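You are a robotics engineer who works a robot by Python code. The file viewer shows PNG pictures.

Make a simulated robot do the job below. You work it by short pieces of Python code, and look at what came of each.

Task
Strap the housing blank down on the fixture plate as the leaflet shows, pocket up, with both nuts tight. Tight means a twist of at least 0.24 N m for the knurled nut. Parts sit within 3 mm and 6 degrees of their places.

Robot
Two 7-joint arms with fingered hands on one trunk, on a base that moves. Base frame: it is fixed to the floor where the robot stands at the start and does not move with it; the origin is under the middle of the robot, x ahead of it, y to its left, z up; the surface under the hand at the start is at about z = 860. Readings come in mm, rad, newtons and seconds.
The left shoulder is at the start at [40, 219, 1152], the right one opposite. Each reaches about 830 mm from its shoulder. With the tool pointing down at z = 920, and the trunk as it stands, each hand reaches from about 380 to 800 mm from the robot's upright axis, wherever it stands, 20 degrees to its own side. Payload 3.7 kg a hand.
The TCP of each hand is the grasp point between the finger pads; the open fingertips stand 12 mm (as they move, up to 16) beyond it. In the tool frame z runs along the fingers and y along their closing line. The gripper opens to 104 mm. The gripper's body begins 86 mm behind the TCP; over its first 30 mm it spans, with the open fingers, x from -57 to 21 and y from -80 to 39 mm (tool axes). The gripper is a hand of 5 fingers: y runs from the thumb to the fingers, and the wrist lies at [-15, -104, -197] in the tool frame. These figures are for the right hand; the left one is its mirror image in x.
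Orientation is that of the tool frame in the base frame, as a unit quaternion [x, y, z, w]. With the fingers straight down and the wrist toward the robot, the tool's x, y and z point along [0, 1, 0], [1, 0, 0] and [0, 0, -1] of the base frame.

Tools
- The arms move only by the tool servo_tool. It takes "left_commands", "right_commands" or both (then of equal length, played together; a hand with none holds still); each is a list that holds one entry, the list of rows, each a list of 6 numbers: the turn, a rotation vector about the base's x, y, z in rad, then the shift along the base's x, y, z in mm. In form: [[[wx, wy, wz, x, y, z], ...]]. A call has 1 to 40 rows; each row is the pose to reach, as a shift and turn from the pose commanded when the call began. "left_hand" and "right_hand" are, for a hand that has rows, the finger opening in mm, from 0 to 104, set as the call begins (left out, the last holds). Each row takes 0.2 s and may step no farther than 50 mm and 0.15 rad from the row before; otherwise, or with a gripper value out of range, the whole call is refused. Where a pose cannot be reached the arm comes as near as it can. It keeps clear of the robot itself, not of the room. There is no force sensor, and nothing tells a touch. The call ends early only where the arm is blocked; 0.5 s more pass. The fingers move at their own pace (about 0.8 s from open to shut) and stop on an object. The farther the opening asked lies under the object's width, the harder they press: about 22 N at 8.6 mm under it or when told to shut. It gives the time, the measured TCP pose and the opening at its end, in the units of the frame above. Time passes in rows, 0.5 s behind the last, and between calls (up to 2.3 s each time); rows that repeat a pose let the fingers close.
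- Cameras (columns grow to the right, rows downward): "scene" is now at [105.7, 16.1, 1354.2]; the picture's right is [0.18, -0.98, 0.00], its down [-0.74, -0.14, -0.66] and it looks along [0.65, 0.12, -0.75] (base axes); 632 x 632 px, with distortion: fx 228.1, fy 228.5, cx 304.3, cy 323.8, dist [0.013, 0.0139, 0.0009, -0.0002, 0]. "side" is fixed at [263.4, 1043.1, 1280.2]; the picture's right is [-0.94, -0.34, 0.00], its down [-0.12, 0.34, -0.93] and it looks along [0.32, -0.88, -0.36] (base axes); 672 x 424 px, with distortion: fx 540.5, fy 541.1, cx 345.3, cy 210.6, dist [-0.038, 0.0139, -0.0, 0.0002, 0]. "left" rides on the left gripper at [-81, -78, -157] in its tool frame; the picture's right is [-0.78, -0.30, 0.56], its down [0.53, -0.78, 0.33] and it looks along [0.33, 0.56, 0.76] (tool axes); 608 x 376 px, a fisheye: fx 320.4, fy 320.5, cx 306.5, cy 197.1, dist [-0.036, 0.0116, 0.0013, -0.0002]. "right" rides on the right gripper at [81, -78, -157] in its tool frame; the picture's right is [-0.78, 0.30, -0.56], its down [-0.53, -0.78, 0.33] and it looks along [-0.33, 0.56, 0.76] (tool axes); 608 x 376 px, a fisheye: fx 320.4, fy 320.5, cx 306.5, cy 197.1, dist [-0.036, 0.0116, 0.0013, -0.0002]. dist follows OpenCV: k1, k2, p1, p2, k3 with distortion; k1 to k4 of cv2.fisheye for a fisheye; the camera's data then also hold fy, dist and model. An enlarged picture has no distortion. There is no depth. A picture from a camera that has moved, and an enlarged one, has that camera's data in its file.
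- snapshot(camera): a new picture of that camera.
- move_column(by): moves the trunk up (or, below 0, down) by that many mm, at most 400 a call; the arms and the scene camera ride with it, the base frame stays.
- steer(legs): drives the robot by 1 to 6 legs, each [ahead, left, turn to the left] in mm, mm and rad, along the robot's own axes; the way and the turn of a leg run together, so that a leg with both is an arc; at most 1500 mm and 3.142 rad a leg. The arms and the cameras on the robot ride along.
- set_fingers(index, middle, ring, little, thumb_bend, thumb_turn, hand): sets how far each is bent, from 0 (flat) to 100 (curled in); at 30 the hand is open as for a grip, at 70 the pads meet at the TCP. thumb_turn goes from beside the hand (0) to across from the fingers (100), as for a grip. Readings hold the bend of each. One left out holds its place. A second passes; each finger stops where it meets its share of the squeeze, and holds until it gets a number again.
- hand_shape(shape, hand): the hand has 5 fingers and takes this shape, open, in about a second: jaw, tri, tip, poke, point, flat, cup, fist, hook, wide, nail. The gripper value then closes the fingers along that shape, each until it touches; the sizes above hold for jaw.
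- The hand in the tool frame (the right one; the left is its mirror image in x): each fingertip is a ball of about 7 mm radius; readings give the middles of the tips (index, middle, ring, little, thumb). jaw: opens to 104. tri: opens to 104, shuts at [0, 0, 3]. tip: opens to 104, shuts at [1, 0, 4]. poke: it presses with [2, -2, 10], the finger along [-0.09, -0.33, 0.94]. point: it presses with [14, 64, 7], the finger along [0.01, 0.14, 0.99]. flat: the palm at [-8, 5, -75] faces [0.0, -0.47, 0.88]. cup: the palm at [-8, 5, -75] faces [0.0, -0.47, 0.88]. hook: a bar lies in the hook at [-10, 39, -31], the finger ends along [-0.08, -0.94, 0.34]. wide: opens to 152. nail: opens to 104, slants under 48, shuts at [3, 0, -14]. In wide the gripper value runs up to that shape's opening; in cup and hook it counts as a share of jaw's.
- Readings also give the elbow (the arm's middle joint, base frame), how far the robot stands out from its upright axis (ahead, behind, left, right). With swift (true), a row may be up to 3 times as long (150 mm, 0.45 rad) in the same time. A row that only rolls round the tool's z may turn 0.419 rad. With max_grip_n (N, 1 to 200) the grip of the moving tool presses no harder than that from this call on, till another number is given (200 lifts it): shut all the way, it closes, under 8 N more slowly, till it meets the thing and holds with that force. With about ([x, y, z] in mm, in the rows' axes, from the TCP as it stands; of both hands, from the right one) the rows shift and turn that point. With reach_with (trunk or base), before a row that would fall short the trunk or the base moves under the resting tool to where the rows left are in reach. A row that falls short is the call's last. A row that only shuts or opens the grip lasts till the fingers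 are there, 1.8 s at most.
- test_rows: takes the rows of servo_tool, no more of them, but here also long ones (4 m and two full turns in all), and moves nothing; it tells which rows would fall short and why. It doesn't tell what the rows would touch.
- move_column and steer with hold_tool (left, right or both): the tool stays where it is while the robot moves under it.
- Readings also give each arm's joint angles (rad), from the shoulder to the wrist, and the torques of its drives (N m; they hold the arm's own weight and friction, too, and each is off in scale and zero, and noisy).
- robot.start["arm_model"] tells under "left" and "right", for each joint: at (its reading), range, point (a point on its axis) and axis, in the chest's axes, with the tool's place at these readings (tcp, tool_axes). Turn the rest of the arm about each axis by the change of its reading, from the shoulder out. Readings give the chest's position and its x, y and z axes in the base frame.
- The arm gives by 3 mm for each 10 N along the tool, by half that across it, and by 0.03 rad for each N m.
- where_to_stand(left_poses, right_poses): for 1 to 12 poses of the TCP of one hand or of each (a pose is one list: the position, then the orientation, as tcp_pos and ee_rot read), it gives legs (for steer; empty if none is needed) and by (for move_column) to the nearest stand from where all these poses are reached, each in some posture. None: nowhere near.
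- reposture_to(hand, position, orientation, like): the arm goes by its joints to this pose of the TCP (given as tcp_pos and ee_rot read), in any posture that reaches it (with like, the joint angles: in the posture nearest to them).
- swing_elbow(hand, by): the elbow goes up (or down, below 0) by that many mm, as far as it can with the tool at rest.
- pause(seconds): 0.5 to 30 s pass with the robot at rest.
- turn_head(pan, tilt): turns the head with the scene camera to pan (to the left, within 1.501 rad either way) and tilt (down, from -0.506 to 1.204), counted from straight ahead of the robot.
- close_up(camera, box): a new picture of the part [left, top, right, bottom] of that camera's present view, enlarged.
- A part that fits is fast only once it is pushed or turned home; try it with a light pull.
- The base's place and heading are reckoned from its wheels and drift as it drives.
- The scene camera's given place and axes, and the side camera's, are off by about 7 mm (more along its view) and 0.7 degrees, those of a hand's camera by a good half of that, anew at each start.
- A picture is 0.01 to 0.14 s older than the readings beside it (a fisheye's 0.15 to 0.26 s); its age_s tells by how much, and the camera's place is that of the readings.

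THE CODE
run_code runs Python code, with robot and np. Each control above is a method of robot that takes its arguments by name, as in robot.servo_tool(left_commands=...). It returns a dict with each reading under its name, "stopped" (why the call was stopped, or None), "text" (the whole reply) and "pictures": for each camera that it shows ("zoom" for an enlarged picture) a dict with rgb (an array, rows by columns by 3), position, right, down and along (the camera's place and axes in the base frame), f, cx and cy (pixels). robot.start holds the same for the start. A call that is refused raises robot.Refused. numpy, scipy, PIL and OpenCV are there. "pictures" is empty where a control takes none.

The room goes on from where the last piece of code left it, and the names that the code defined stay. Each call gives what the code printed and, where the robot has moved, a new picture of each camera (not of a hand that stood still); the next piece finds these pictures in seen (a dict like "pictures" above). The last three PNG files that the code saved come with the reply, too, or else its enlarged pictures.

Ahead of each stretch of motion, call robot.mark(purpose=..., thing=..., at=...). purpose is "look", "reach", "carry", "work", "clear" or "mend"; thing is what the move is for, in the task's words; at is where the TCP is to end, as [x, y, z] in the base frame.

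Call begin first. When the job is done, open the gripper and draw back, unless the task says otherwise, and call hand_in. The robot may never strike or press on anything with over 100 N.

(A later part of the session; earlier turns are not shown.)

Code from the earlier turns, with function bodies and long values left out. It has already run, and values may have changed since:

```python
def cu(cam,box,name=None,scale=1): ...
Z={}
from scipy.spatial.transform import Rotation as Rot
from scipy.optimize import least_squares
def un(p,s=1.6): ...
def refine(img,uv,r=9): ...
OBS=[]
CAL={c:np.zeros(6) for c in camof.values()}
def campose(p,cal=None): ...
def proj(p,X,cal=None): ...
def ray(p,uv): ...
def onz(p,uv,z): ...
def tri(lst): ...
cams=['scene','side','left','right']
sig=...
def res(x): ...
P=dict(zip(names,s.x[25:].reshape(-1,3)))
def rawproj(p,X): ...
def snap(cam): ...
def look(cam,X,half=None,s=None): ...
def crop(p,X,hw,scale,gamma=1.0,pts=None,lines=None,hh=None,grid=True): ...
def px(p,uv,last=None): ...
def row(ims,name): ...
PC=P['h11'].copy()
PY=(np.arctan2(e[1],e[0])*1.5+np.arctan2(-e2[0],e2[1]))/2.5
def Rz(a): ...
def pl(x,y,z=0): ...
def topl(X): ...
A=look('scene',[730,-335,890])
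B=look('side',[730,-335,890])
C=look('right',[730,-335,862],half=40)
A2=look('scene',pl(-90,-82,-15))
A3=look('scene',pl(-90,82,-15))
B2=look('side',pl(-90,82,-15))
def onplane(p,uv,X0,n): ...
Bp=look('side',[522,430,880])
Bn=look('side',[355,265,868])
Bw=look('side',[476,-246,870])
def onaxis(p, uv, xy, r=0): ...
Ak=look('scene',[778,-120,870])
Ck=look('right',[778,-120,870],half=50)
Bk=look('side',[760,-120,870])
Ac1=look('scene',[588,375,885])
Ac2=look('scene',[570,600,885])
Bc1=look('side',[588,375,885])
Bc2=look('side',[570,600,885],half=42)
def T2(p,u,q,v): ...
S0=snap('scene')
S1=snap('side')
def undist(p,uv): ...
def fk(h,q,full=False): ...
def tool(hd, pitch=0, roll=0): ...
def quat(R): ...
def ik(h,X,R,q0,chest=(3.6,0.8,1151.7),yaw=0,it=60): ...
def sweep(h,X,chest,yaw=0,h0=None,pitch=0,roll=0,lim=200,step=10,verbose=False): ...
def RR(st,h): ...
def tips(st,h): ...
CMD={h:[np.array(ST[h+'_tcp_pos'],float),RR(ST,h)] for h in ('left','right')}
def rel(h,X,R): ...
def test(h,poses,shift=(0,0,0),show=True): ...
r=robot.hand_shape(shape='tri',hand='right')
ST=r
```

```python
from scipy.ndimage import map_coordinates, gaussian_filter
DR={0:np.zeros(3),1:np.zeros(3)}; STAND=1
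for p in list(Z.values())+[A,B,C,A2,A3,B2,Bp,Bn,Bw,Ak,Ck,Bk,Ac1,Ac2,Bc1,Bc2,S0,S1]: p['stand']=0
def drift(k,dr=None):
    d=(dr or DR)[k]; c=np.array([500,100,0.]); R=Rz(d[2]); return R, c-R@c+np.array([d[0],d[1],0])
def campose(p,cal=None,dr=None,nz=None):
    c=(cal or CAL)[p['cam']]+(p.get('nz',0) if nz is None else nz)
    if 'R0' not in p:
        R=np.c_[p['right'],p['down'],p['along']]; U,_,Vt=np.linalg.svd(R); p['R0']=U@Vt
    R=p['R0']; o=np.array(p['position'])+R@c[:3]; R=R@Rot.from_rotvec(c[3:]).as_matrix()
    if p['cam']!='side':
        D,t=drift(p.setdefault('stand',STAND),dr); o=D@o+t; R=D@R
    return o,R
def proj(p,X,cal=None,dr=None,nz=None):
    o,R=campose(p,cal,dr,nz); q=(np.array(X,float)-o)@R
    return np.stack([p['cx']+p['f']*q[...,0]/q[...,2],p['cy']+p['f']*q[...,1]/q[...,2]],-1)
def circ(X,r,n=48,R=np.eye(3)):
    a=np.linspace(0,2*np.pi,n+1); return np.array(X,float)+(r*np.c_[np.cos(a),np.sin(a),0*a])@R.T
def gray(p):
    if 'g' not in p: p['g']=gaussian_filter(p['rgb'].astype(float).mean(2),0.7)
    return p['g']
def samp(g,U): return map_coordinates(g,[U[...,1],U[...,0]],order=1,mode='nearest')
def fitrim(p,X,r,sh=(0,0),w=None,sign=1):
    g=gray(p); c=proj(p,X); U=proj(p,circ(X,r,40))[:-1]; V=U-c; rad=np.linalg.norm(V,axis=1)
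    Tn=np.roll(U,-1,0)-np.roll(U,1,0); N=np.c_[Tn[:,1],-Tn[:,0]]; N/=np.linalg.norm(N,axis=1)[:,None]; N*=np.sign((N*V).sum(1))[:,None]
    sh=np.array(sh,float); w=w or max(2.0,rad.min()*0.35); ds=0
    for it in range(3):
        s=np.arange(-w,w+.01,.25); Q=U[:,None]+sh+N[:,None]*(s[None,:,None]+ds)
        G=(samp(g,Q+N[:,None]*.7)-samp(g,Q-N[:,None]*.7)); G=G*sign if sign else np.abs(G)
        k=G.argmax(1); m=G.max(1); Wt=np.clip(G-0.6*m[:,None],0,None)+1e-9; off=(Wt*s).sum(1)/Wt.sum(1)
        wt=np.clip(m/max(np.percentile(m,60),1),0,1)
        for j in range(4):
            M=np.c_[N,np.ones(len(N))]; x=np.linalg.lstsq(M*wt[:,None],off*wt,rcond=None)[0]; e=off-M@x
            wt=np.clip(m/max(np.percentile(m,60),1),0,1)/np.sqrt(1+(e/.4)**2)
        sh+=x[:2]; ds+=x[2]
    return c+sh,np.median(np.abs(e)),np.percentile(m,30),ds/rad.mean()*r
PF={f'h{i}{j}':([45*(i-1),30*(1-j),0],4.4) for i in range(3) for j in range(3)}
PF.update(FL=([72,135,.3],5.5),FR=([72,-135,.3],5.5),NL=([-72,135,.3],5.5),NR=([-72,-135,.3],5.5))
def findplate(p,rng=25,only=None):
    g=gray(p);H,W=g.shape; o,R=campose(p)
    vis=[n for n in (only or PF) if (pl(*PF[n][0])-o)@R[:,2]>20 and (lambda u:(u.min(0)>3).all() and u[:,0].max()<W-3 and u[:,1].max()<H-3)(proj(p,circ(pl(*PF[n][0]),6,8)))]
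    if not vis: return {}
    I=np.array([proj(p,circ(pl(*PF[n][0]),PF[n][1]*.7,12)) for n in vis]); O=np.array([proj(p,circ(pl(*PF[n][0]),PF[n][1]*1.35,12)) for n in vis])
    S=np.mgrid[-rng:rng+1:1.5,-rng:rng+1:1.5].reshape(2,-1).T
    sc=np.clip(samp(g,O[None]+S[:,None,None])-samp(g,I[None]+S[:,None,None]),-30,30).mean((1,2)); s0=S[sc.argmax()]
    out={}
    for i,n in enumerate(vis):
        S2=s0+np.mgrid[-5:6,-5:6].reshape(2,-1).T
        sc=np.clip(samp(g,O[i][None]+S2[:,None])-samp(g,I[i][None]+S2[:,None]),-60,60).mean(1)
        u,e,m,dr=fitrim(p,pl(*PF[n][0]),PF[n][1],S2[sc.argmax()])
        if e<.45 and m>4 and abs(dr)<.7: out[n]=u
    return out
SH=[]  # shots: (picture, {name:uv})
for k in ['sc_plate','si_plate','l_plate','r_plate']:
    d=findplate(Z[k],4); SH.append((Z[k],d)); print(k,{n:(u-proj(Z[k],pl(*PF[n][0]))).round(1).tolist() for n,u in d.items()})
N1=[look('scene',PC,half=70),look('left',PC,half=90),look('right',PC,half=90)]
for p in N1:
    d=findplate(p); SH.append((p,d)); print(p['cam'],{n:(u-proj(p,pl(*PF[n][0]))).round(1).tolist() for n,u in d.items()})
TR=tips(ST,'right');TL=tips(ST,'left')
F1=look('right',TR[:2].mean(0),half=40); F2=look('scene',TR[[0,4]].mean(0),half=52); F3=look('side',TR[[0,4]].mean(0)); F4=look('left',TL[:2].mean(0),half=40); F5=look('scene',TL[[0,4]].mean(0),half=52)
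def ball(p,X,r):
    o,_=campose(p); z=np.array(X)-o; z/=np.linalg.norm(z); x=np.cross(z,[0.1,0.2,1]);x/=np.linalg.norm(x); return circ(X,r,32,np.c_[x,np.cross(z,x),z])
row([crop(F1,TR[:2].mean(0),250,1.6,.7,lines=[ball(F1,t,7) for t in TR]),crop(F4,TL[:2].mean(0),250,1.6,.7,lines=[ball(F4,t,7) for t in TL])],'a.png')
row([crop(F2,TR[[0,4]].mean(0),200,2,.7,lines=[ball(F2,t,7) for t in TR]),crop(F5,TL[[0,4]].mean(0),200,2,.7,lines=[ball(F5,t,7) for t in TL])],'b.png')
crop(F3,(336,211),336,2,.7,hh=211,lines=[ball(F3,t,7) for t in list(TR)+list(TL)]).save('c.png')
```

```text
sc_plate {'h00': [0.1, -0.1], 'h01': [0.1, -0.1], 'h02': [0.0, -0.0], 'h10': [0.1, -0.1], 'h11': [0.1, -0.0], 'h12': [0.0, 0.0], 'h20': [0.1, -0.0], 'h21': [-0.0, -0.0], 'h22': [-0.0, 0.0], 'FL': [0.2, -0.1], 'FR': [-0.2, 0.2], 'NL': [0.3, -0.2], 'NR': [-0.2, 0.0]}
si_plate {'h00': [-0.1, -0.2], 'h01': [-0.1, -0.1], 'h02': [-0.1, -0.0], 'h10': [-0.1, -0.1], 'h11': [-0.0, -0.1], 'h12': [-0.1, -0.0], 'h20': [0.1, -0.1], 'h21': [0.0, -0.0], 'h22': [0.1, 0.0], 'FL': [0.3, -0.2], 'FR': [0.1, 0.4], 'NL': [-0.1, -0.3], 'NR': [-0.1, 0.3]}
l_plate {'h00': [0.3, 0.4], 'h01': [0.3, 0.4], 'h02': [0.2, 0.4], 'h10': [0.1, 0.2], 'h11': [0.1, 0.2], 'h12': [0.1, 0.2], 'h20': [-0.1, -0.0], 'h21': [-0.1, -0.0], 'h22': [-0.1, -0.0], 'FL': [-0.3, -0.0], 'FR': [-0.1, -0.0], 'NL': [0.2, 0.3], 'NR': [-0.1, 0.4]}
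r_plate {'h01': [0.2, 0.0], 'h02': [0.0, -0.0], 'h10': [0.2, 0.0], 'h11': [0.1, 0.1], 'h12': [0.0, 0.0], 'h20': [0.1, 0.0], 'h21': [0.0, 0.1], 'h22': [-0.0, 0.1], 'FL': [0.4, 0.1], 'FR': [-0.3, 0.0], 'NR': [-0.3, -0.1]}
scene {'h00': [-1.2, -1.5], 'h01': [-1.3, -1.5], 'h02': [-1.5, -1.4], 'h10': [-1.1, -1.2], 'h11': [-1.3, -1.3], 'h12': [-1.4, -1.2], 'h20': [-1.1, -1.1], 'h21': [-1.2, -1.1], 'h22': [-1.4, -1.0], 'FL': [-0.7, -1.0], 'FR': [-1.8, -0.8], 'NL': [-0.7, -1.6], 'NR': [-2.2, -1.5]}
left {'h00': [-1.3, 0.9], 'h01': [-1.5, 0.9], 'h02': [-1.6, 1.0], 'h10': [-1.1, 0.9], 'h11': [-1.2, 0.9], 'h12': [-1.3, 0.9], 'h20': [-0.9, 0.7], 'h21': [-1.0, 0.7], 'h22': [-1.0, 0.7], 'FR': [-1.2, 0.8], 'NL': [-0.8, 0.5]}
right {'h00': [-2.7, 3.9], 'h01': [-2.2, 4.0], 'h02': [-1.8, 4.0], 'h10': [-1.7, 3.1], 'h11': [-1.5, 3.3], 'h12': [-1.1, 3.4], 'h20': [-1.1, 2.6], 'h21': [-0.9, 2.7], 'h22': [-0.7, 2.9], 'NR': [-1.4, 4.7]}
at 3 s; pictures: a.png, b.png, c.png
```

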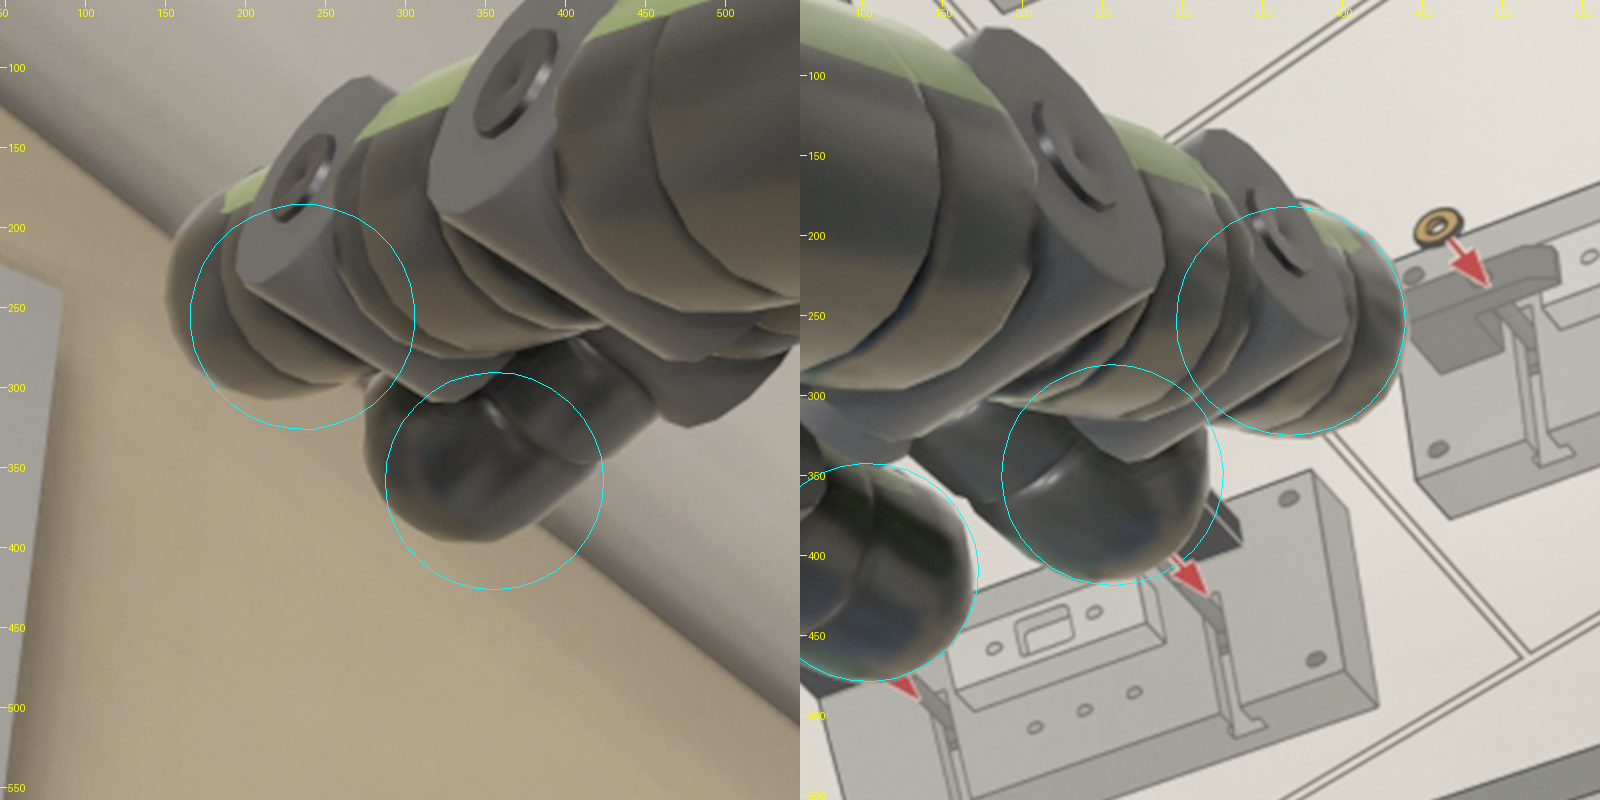

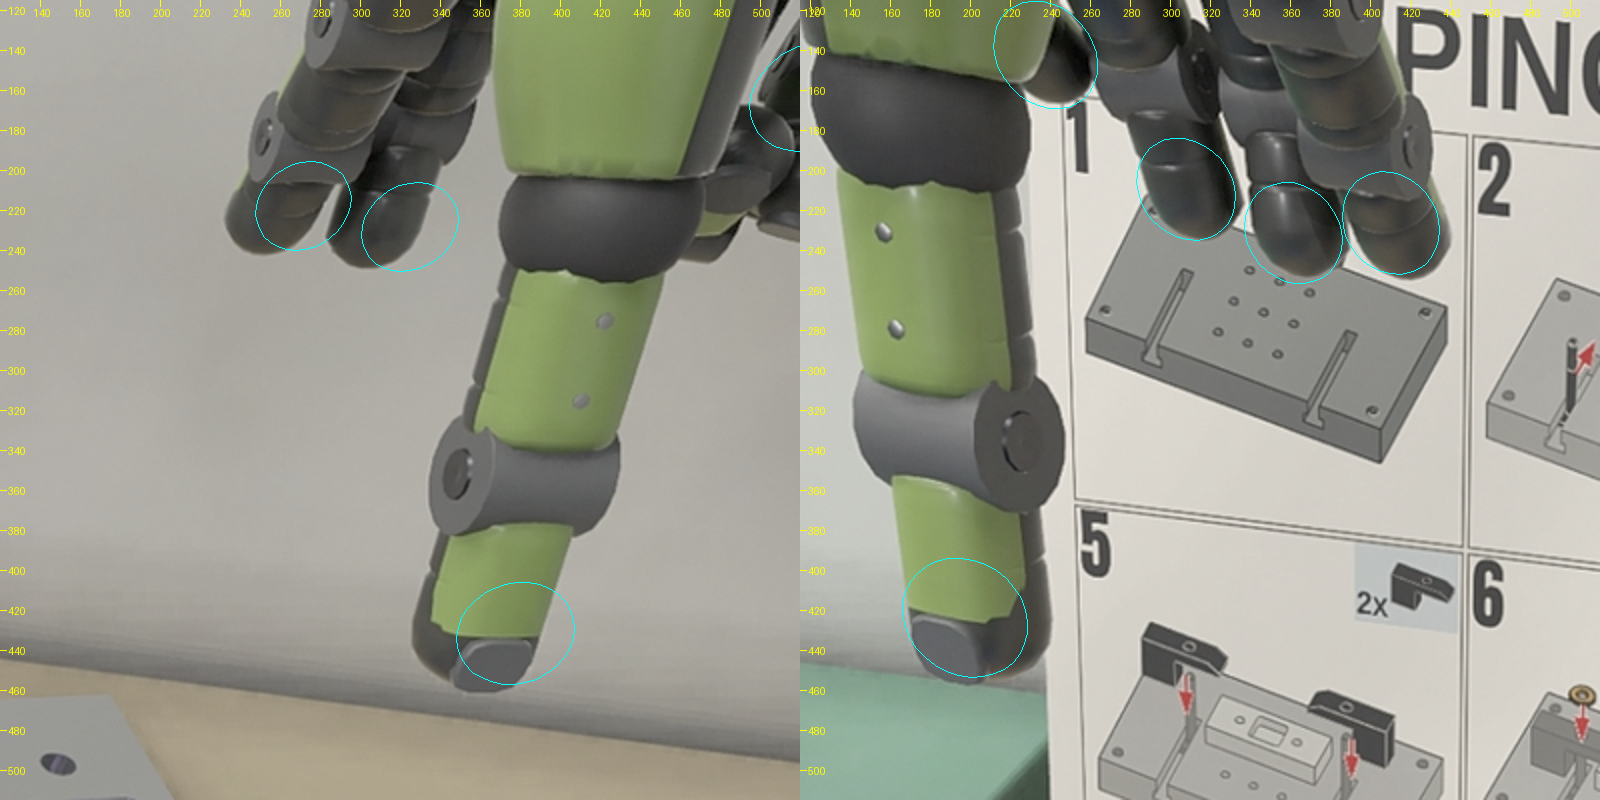

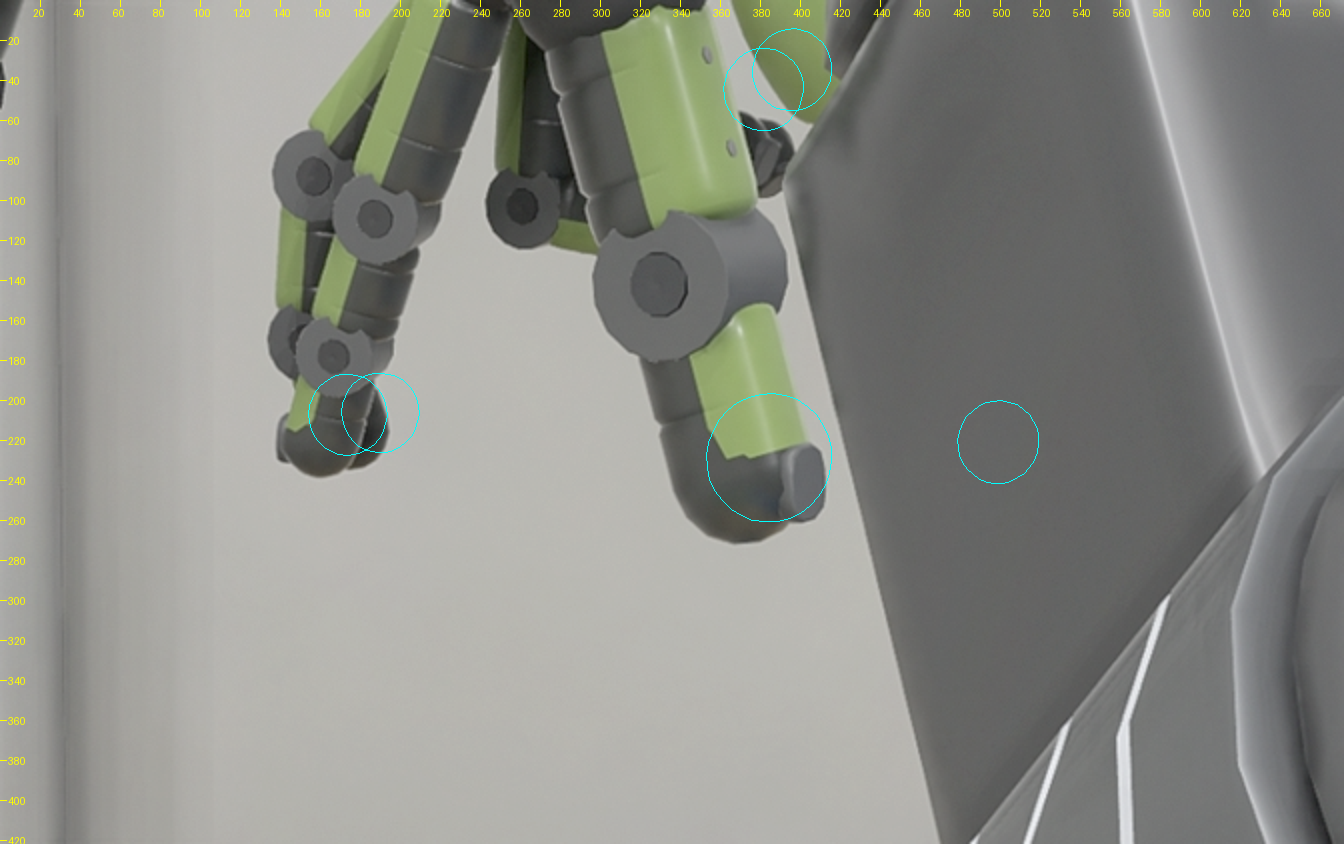

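```python
# states: each holds a reading and a small pose error per hand
def toolpose(st,h,stand,err=np.zeros(6),dr=None):
    D,t=drift(stand,dr); R=RR(st,h); X=np.array(st[h+'_tcp_pos'])
    return D@(X+err[:3])+t, D@Rot.from_rotvec(err[3:]).as_matrix()@R
STATES={'s0':(robot.start,0),'s1':(ST,1)}
for p in list(Z.values())+[A,B,C,A2,A3,B2,Ak,Ck,Bk,Ac1,Ac2,Bc1,Bc2,Bp,Bn,Bw,S0,S1]: p['st']='s0'
for p in N1+[F1,F2,F3,F4,F5]: p['st']='s1'
TIPOBS=[]
for p,h,d in [(F1,'right',{0:(274,291),1:(469,437)}),(F2,'right',{0:(273,209),1:(379,223),4:(479,632)}),(F3,'right',{0:(320,438),1:(350,430)}),(F3,'left',{4:(742,474)}),(F4,'left',{0:(490,322),1:(303,475),2:(68,573)}),(F5,'left',{0:(601,227),1:(496,228),2:(389,189),4:(181,616)})]:
    for i,u in d.items(): TIPOBS.append((p,h,i,px(p,u)))
FREE=[(Z[k],n,q) for k,n,q in OBS if n in ('kf','kn','w1','w2','b1','b2','c1','c2','p1','p2','n1','n2')]
ERR={}
def campose(p,cal=None,dr=None,er=None):
    c=(cal or CAL)[p['cam']]
    if 'R0' not in p:
        R=np.c_[p['right'],p['down'],p['along']]; U,_,Vt=np.linalg.svd(R); p['R0']=U@Vt
    R=p['R0']; o=np.array(p['position'])+R@c[:3]; R=R@Rot.from_rotvec(c[3:]).as_matrix()
    e=(ERR if er is None else er).get((p.get('st'),p['cam']))
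    if e is not None:
        c0=np.array(STATES[p['st']][0][p['cam']+'_tcp_pos']) if p['cam']!='scene' else o
        E=Rot.from_rotvec(e[3:]).as_matrix(); o=c0+E@(o-c0)+e[:3]; R=E@R
    if p['cam']!='side':
        D,t=drift(p.setdefault('stand',STAND),dr); o=D@o+t; R=D@R
    return o,R
def proj(p,X,cal=None,dr=None,er=None):
    o,R=campose(p,cal,dr,er); q=(np.array(X,float)-o)@R
    return np.stack([p['cx']+p['f']*q[...,0]/q[...,2],p['cy']+p['f']*q[...,1]/q[...,2]],-1)
def BA(sp=0.7,sr=0.002,show=True):
    global PC,PY
    ek=sorted({(p['st'],p['cam']) for p,_ in SH if p['cam']!='side'}|{(p['st'],h) for p,h,_,_ in TIPOBS}|{(p['st'],p['cam']) for p,_,_ in FREE if p['cam']!='side'})
    fn=sorted({n for _,n,_ in FREE}); dk=[k for k in DR if k]
    def unpack(x):
        cal={c:x[6*i:6*i+6] for i,c in enumerate(cams)}; i=28; dr={0:np.zeros(3)}
        for k in dk: dr[k]=x[i:i+3];i+=3
        er={}
        for k in ek: er[k]=x[i:i+6];i+=6
        return cal,x[24:27],x[27],dr,er,dict(zip(fn,x[i:].reshape(-1,3)))
    def res(x,parts=False):
        cal,pc,py,dr,er,X=unpack(x); Rp=Rz(py); r1=[];r2=[];r3=[]
        for p,d in SH:
            if d: r1.append(((proj(p,pc+np.array([PF[n][0] for n in d])@Rp.T,cal,dr,er)-np.array(list(d.values())))/np.array([.25 if n[0]=='h' else .5 for n in d])[:,None]).ravel())
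        for p,h,i,u in TIPOBS:
            st,k=STATES[p['st']]; T,R=toolpose(st,h,k,er[(p['st'],h)],dr); Q=T+R@np.array(st[h+'_fingertips'][i]); o,Rc=campose(p,cal,dr,er)
            r2.append((proj(p,Q,cal,dr,er)-u)*((Q-o)@Rc[:,2])/p['f']/0.8)
        for p,n,u in FREE: r3.append((proj(p,X[n],cal,dr,er)-u)/.7)
        r4=[cal[c]/sig[c] for c in cams]+[dr[k]/[4,4,.006] for k in dk]+[er[k]/(([sp]*3+[sr]*3) if k[1]!='scene' else [.5]*3+[.001]*3) for k in ek]
        if parts: return r1,r2,r3,r4
        return np.concatenate(r1+r2+r3+r4)
    x0=np.concatenate([CAL[c] for c in cams]+[PC,[PY]]+[DR[k] for k in dk]+[ERR.get(k,np.zeros(6)) for k in ek]+[P[n] for n in fn])
    s=least_squares(res,x0,loss='soft_l1',f_scale=2,x_scale='jac',max_nfev=15)
    cal,PC,PY,dr,er,X=unpack(s.x); CAL.update(cal);DR.update(dr);ERR.update(er);P.update(X)
    r1,r2,r3,r4=res(s.x,True)
    if show:
        print('cost',s.cost,'PC',PC,np.degrees(PY),'drift',{k:DR[k]*[1,1,57.3] for k in dk})
        for c in cams: print(c,CAL[c][:3],np.degrees(CAL[c][3:]))
        for k in ek: print(k,ERR[k][:3],np.degrees(ERR[k][3:]))
        print('plate rms',[round(float(np.sqrt((a**2).mean())),1) for a in r1]); print('tips mm',[(p['cam'],h,i,(a*.8).round(1).tolist()) for (p,h,i,u),a in zip(TIPOBS,r2)]); print('free',np.abs(np.concatenate(r3)).max())
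BA()
print({n:P[n] for n in ('kf','kn','w1','w2','b1','b2','c1','c2','p1','p2','n1','n2')})
```

```text
cost 22.053868750109316 PC [517.35 130.49 896.15] -2.4016154644665333 drift {1: array([ 0.28, -0.32,  0.04])}
scene [-0.25 -0.68  1.35] [-0.03  0.13  0.24]
side [-0.39 -0.15 -6.4 ] [-0.49 -0.34 -0.11]
left [-0.15 -3.25 -2.87] [-0.1   0.23 -0.39]
right [-0.79  3.75 -7.61] [-0.28 -0.18  0.22]
('s0', 'left') [0.23 0.09 0.23] [-0.02  0.03  0.04]
('s0', 'right') [-0.66 -0.37  0.16] [ 0.02  0.06 -0.  ]
('s0', 'scene') [0.19 0.11 0.  ] [ 0.01 -0.01  0.01]
('s1', 'left') [ 0.06 -0.39  0.27] [-0.03 -0.    0.03]
('s1', 'right') [ 0.29  0.63 -0.77] [ 0.02 -0.03 -0.02]
('s1', 'scene') [-0.18 -0.11  0.  ] [-0.01  0.01 -0.02]
plate rms [0.1, 0.2, 0.3, 0.1, 0.1, 0.1, 0.2]
tips mm [('right', 'right', 0, [0.4, -0.4]), ('right', 'right', 1, [0.0, 0.7]), ('scene', 'right', 0, [0.1, -0.3]), ('scene', 'right', 1, [-0.2, 0.8]), ('scene', 'right', 4, [-0.1, -0.4]), ('side', 'right', 0, [-0.1, -0.9]), ('side', 'right', 1, [0.3, 0.2]), ('side', 'left', 4, [-0.1, -0.2]), ('left', 'left', 0, [-0.5, 0.1]), ('left', 'left', 1, [0.2, 0.1]), ('left', 'left', 2, [-0.2, 0.1]), ('scene', 'left', 0, [-0.7, -0.4]), ('scene', 'left', 1, [0.5, 0.9]), ('scene', 'left', 2, [0.6, 0.3]), ('scene', 'left', 4, [-0.1, -0.0])]
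free 0.7982532785487301
{'kf': array([ 802.62, -114.4 ,  881.07]), 'kn': array([ 745.64, -129.35,  880.38]), 'w1': array([ 472.83, -218.16,  880.09]), 'w2': array([ 470.12, -278.08,  879.92]), 'b1': array([ 758.12, -331.33,  939.88]), 'b2': array([ 693.29, -343.46,  939.83]), 'c1': array([580.49, 384.59, 902.18]), 'c2': array([577.2 , 591.52, 902.26]), 'p1': array([519.03, 401.9 , 897.62]), 'p2': array([521.17, 458.14, 897.87]), 'n1': array([361.83, 204.59, 875.  ]), 'n2': array([339.52, 324.26, 875.  ])}
at 3 s; pictures: none, as the robot has not moved
```

```python
from scipy.interpolate import PchipInterpolator
ZT=860.15; ex=Rz(PY)[:,0]; ey=Rz(PY)[:,1]; PYD=np.degrees(PY)
def pose(h,st=None): return toolpose(st or ST,h,STAND)
CMD={h:list(pose(h)) for h in ('left','right')}
def rel(h,X,R):
    D,_=drift(STAND); return np.r_[D.T@Rot.from_matrix(R@CMD[h][1].T).as_rotvec(),D.T@(np.array(X,float)-CMD[h][0])].tolist()
def plan(h,wps,v=38,w=0.13,ease=2,nmin=1):
    Xs=[CMD[h][0]]+[np.array(a,float) for a,_ in wps]; Rs=[CMD[h][1]]
    for _,R in wps: Rs.append(Rs[-1] if R is None else R)
    dv=[Rot.from_matrix(Rs[i+1]@Rs[i].T).as_rotvec() for i in range(len(wps))]
    s=np.r_[0,np.cumsum([max(np.linalg.norm(Xs[i+1]-Xs[i])/v,np.linalg.norm(dv[i])/w,1e-3) for i in range(len(wps))])]
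    f=PchipInterpolator(s,np.array(Xs)); ss=np.linspace(0,s[-1],600)
    def Rat(t):
        i=min(np.searchsorted(s,t,side='right')-1,len(wps)-1); return Rot.from_rotvec(dv[i]*(t-s[i])/(s[i+1]-s[i])).as_matrix()@Rs[i]
    ii=np.minimum(np.searchsorted(s,ss[:-1],side='right')-1,len(wps)-1); ang=np.array([np.linalg.norm(dv[i])/(s[i+1]-s[i]) for i in ii])*np.diff(ss)
    c=np.r_[0,np.cumsum(np.maximum(np.maximum(np.linalg.norm(np.diff(f(ss),axis=0),axis=1)/v,ang/w),1e-9))]
    n=max(nmin,int(np.ceil(c[-1]+(ease if c[-1]>1.5 else 0)-1e-6)))
    k=np.arange(n); sp=np.minimum(1,np.minimum((k+1)/(ease+1),(n-k)/(ease+1))); u=np.cumsum(sp)/sp.sum()*c[-1]
    return [(f(t),Rat(t)) for t in np.interp(u,c,ss)]
def hd(R): return np.degrees(np.arctan2(R[1,1],R[0,1]))
def rep(h):
    X,R=pose(h); print(h,'t',ST['time_s'],'tcp',X,'err',X-CMD[h][0],'rot err deg',np.degrees(Rot.from_matrix(R@CMD[h][1].T).as_rotvec()),'hd %.1f'%hd(R),'gap',ST[h+'_finger_gap'],'\n   q',ST[h+'_joint angles'],'elbow',ST[h+'_elbow'],'chestz',ST['chest position'][2],'\n   tips',ST[h+'_fingertips'],'tau',ST[h+'_joint torques'])
LOG=[]
def play(rows,grip={},**kw):
    global ST
    n=max(len(v) for v in rows.values()); a={}
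    for h,v in rows.items():
        v=v+[v[-1]]*(n-len(v)); a[h+'_commands']=[[rel(h,X,R) for X,R in v]]
        if grip.get(h) is not None: a[h+'_hand']=float(grip[h])
    r=robot.servo_tool(**a,**kw); ST=r
    for h,v in rows.items(): CMD[h]=[np.array(v[-1][0]),v[-1][1]]
    LOG.append((r,{h:(CMD[h][0].copy(),CMD[h][1].copy()) for h in CMD}))
    if r['stopped'] or 'short' in r['text']: print('!!!!',r['stopped'],r['text'])
    return r
def go(h,wps,grip=None,v=38,w=0.13,ease=2,nmin=1,quiet=False,check=True,**kw):
    rows=plan(h,wps,v,w,ease,nmin)
    if check and len(rows)>3:
        t=robot.test_rows(**{h+'_commands':[[rel(h,X,R) for X,R in rows]]})
        if 'every row is in reach' not in t['text']: print(t['text']); raise RuntimeError('reach')
    r=play({h:rows},{h:grip},**kw)
    if not quiet: rep(h)
    return r
def grip(h,g,quiet=False,**kw):
    r=play({h:[tuple(CMD[h])]},{h:g},**kw)
    if not quiet: rep(h)
b2=P['b2'].copy(); b1=P['b1'].copy()
robot.mark(purpose="reach",thing="first T-bolt",at=[693,-343,899])
go('right',[([665,-270,1030],tool(6)),([b2[0],b2[1],968],tool(10))],grip=30);
```

```text
right t 6.0 tcp [ 692.22 -342.37  969.7 ] err [-1.07  1.09  1.7 ] rot err deg [-0.18  0.15  0.02] hd 10.0 gap 30.5 
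   q [1.126, 0.881, -0.637, 1.122, 1.138, -1.3, -0.166] elbow [311.9, -356.2, 1074.6] chestz 1149.1 
   tips [[9.5, 21.7, 4.6], [-8.0, 21.9, 3.3], [-24.5, -7.4, -55.3], [-35.6, -7.4, -62.0], [-0.7, -23.5, 2.5]] tau [14.49, 3.45, 3.15, 4.59, 0.07, 0.64, 0.23]
at 6 s; pictures: scene, right, side
```

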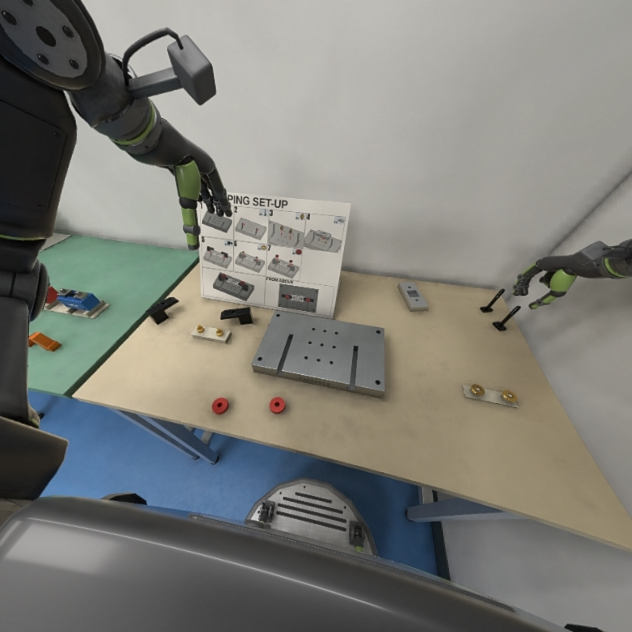

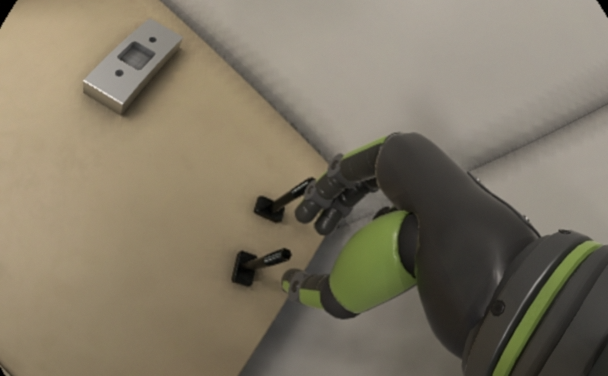

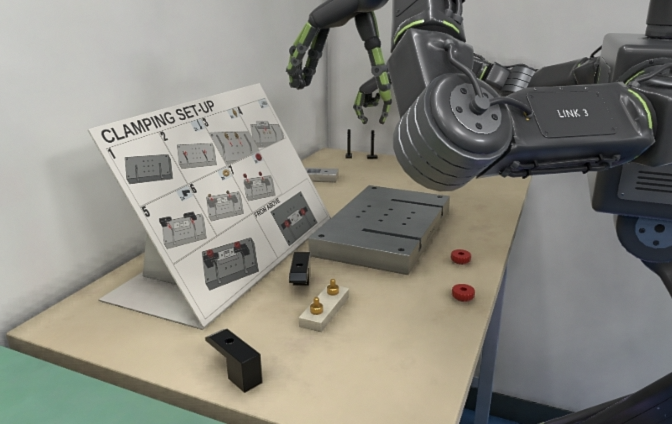

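```python
NS=[1]
def newstate():
    NS[0]+=1; k='s%d'%NS[0]; STATES[k]=(ST,STAND); return k
def L(cam,X,half=None):
    p=look(cam,X,half); p['st']=CUR; p['stand']=STAND; return p
def wtips(h):
    X,R=toolpose(ST,h,STAND,ERR.get((CUR,h),np.zeros(6))); return X+np.array(ST[h+'_fingertips'])@R.T
def boltlines(X,R):
    # X bottom centre, R columns: long, across, up
    Ls=[]
    for z in (0,7): Ls.append([X+R@[a,b,z] for a,b in [(12,9),(-12,9),(-12,-9),(12,-9),(12,9)]])
    Ls.append(circ(X+R@[0,0,79.5],3.85,16,R)); Ls.append(circ(X+R@[0,0,7],4.4,16,R)); Ls.append([X,X+R@[0,0,79.5]]); return Ls
CUR=newstate()
bl=boltlines(np.r_[b2[:2],ZT],Rz(np.radians(20.6)))+boltlines(np.r_[b1[:2],ZT],Rz(np.radians(-71)))
c=np.r_[(b1+b2)[:2]/2,925]; V=[L('right',c,66),L('scene',c),L('side',c)]; T=wtips('right')[[0,1,4]]
crop(V[0],(304,304),304,1.8,.6,lines=bl+[ball(V[0],t,7) for t in T]).save('a.png')
row([crop(V[1],c+[-10,0,10],160,2.5,.6,lines=bl+[ball(V[1],t,7) for t in T]),crop(V[2],c+[-10,0,10],160,2.5,.6,lines=bl+[ball(V[2],t,7) for t in T])],'b.png')
```

```text
at 6 s; pictures: a.png, b.png
```

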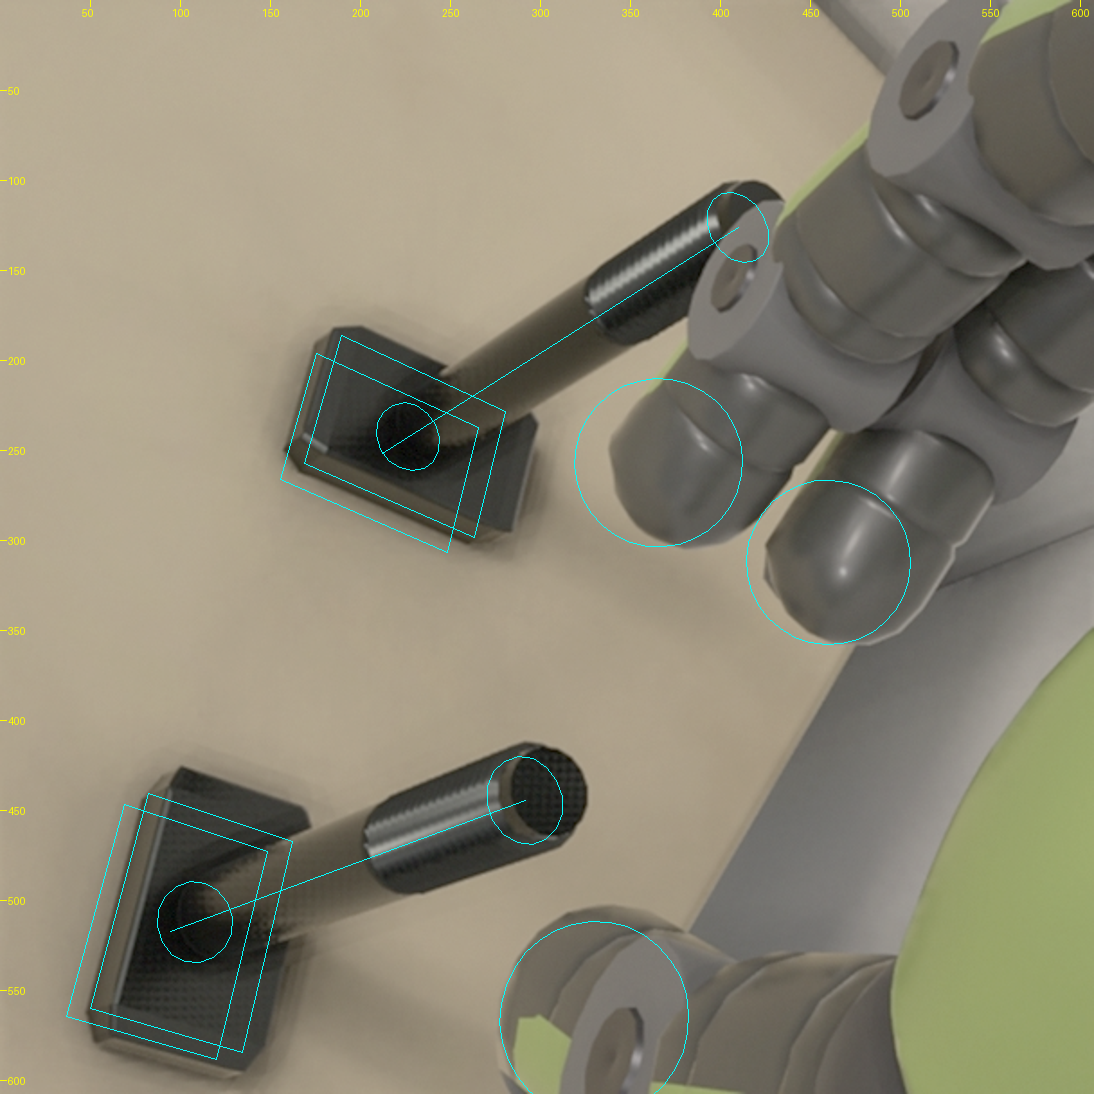

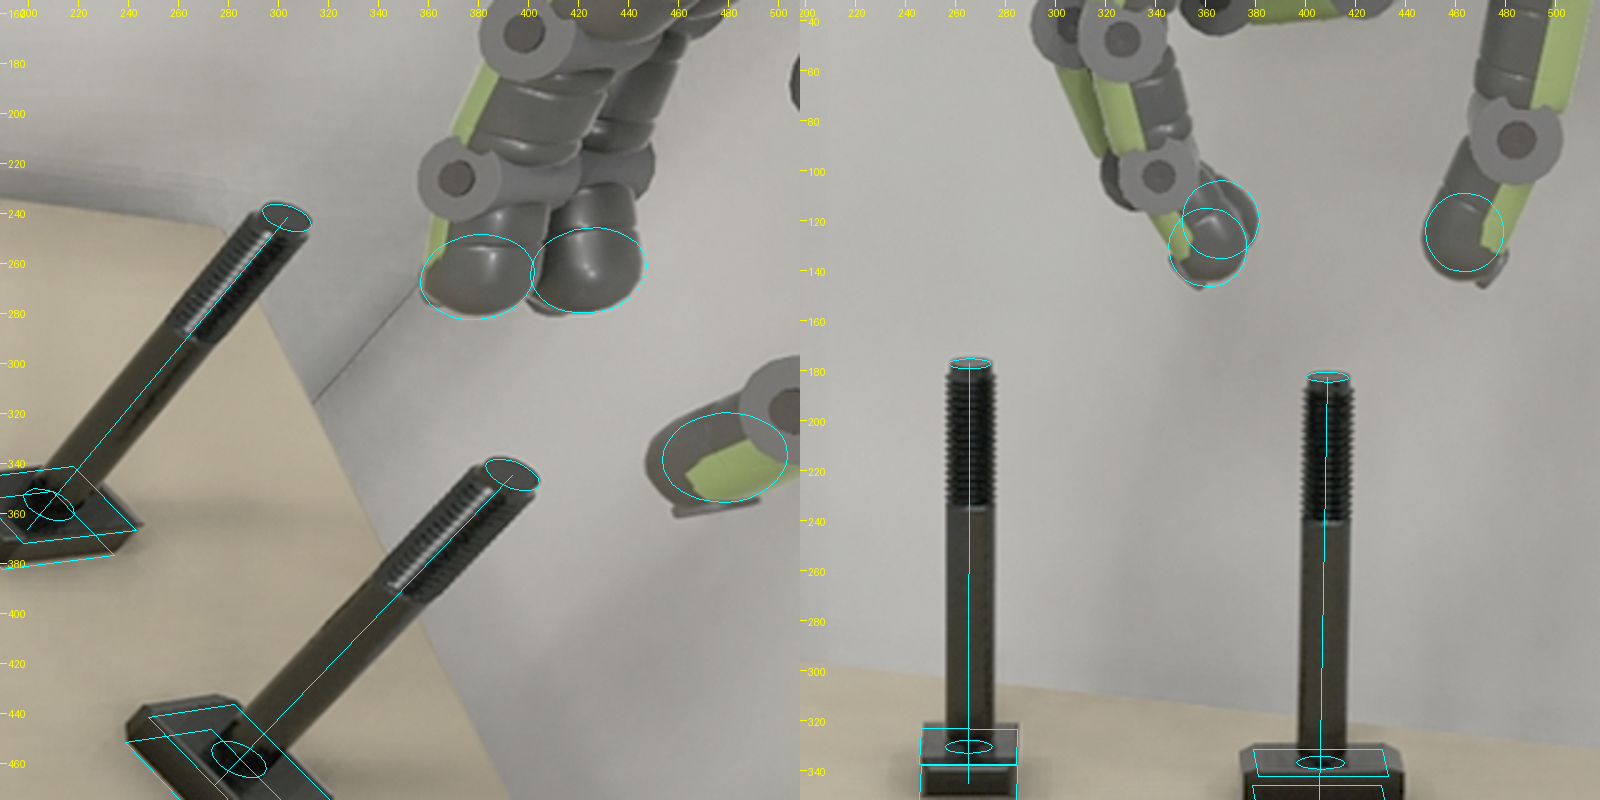

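```python
for p,d in [(V[0],{0:(694,462),1:(848,562),4:(601,1012)}),(V[1],{0:(476,274),1:(587,270),4:(715,456)}),(V[2],{0:(407,246),4:(664,239)})]:
    for i,u in d.items(): TIPOBS.append((p,'right',i,px(p,u)))
FREE+=[(V[0],'b2',px(V[0],(545,795))),(V[1],'b2',px(V[1],(513,474))),(V[1],'b1',px(V[1],(287,217))),(V[2],'b2',px(V[2],(528,376))),(V[2],'b1',px(V[2],(170,362)))]
K=L('right',(P['kf']+P['kn'])/2,50)
def coarse(p,X,r,rng=25,sign=1):
    g=gray(p); I=proj(p,circ(X,r*.7,16));O=proj(p,circ(X,r*1.35,16)); S=np.mgrid[-rng:rng+1,-rng:rng+1].reshape(2,-1).T
    return S[(sign*np.clip(samp(g,O[None]+S[:,None])-samp(g,I[None]+S[:,None]),-40,40)).mean(1).argmax()]
def hole(p,X,r,rng=25,sign=1): return fitrim(p,X,r,coarse(p,X,r,rng,sign),sign=sign)
for n in ('kf','kn'):
    u,e,m,dr=hole(K,P[n],4.6); print(n,u-proj(K,P[n]),e,m,dr); FREE.append((K,n,u))
p=L('scene',PC,70); SH.append((p,findplate(p,6)))
BA()
print({n:P[n] for n in ('kf','kn','b1','b2')}); T=wtips('right'); print(T[[0,1,4]], 'mid',(T[0]+T[1])/4+T[4]/2)
```

```text
kf [ 5.89 -5.06] 0.060059248278543795 36.13991519317423 -0.101401573004212
kn [ 1.05 -6.68] 0.029283936355574223 28.649687025298103 -0.05347226272385151
cost 34.57710650239549 PC [517.11 130.62 896.11] -2.389198149283989 drift {1: array([ 0.21, -0.49,  0.06])}
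scene [-0.47 -0.44  1.06] [-0.03  0.13  0.24]
side [ 0.03 -0.23 -6.75] [-0.51 -0.35 -0.12]
left [-0.12 -3.27 -2.89] [-0.11  0.22 -0.38]
right [-1.6   3.92 -7.73] [-0.31 -0.16  0.18]
('s0', 'left') [0.12 0.14 0.26] [-0.02  0.04  0.05]
('s0', 'right') [-0.42 -0.61  0.64] [0.04 0.01 0.  ]
('s0', 'scene') [0.15 0.2  0.03] [ 0.01 -0.02  0.01]
('s1', 'left') [-0.05 -0.14  0.3 ] [-0.03 -0.01  0.03]
('s1', 'right') [ 0.65  0.46 -0.67] [ 0.07 -0.04 -0.03]
('s1', 'scene') [-0.08 -0.02  0.  ] [-0.    0.01 -0.02]
('s2', 'right') [-0.25  0.06 -0.6 ] [-0.1   0.04 -0.01]
('s2', 'scene') [-0.06 -0.17 -0.04] [-0.    0.01  0.  ]
plate rms [0.1, 0.2, 0.3, 0.1, 0.1, 0.1, 0.2, 0.1]
tips mm [('right', 'right', 0, [1.1, -0.7]), ('right', 'right', 1, [0.7, 0.4]), ('scene', 'right', 0, [0.4, -0.7]), ('scene', 'right', 1, [0.2, 0.5]), ('scene', 'right', 4, [0.2, -0.8]), ('side', 'right', 0, [-0.4, -1.1]), ('side', 'right', 1, [0.0, -0.1]), ('side', 'left', 4, [-0.1, -0.2]), ('left', 'left', 0, [-0.5, 0.1]), ('left', 'left', 1, [0.2, 0.1]), ('left', 'left', 2, [-0.2, 0.1]), ('scene', 'left', 0, [-0.6, -0.4]), ('scene', 'left', 1, [0.7, 1.0]), ('scene', 'left', 2, [0.7, 0.3]), ('scene', 'left', 4, [0.1, -0.0]), ('right', 'right', 0, [-2.2, -0.2]), ('right', 'right', 1, [-0.9, -0.3]), ('right', 'right', 4, [0.2, 0.2]), ('scene', 'right', 0, [-0.6, 0.9]), ('scene', 'right', 1, [-0.6, 0.4]), ('scene', 'right', 4, [0.7, 0.5]), ('side', 'right', 0, [0.3, 0.8]), ('side', 'right', 4, [0.3, -0.7])]
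free 0.9444480984195383
{'kf': array([ 803.47, -114.45,  880.55]), 'kn': array([ 745.31, -129.03,  880.55]), 'b1': array([ 758.15, -331.67,  939.67]), 'b2': array([ 693.65, -344.24,  939.47])}
[[ 711.69 -329.33  964.37]
 [ 714.94 -346.52  965.74]
 [ 668.96 -347.23  966.69]] mid [ 691.14 -342.58  965.87]
at 6 s; pictures: 103_zoom.png, 105_zoom.png
```

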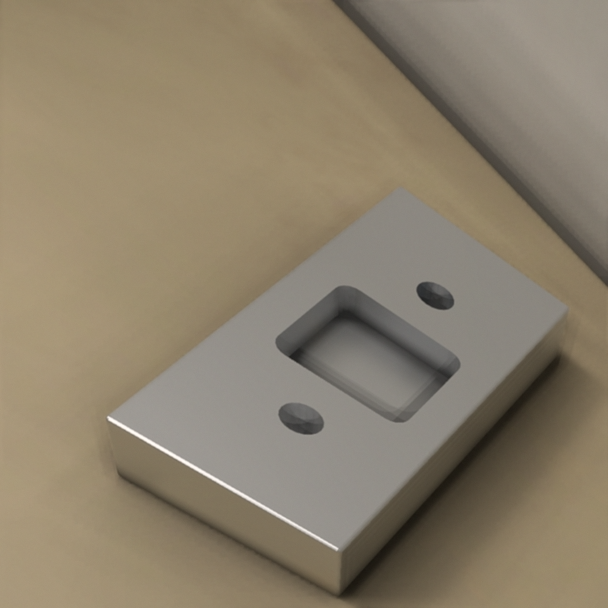

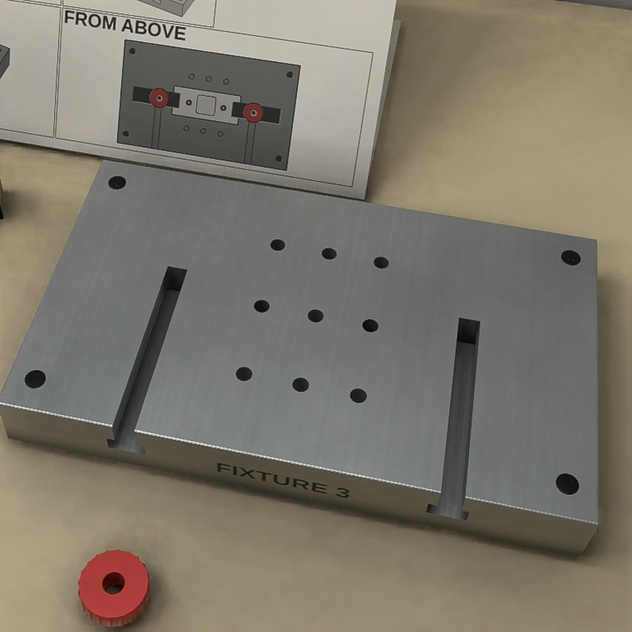

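```python
ex=Rz(PY)[:,0]; ey=Rz(PY)[:,1]; PYD=np.degrees(PY); b2=P['b2'].copy(); b1=P['b1'].copy()
go('right',[([692.4,-344.8,898],tool(10))],v=22)
CUR=newstate()
bl=boltlines(np.r_[b2[:2],ZT],Rz(np.radians(20.6)))
c=np.r_[b2[:2],900]; V=[L('right',c,60),L('scene',c),L('side',c)]; T=wtips('right')[[0,1,4]]
X,R=pose('right'); print('bolt in tool',R.T@(np.r_[b2[:2],X[2]]-X))
row([crop(V[0],(304,304),304,1.3,.6,lines=bl),crop(V[1],c,100,4,.6,lines=bl+[ball(V[1],t,7) for t in T]),crop(V[2],c,100,4,.6,hh=100,lines=bl+[ball(V[2],t,7) for t in T])],'a.png')
```

```text
right t 7.5 tcp [ 692.34 -343.5   899.1 ] err [-0.06  1.3   1.1 ] rot err deg [-0.1   0.24  0.03] hd 10.0 gap 30.5 
   q [0.979, 0.871, -0.627, 1.11, 1.134, -1.155, -0.19] elbow [301.9, -352.8, 1046.3] chestz 1149.1 
   tips [[9.5, 21.7, 4.6], [-8.0, 21.9, 3.3], [-24.5, -7.4, -55.3], [-35.6, -7.4, -62.0], [-0.7, -23.5, 2.5]] tau [13.5, 4.31, 3.36, 4.23, 0.18, 0.8, 0.17]
bolt in tool [-0.96  1.15 -0.  ]
at 8 s; pictures: scene, right, side
```

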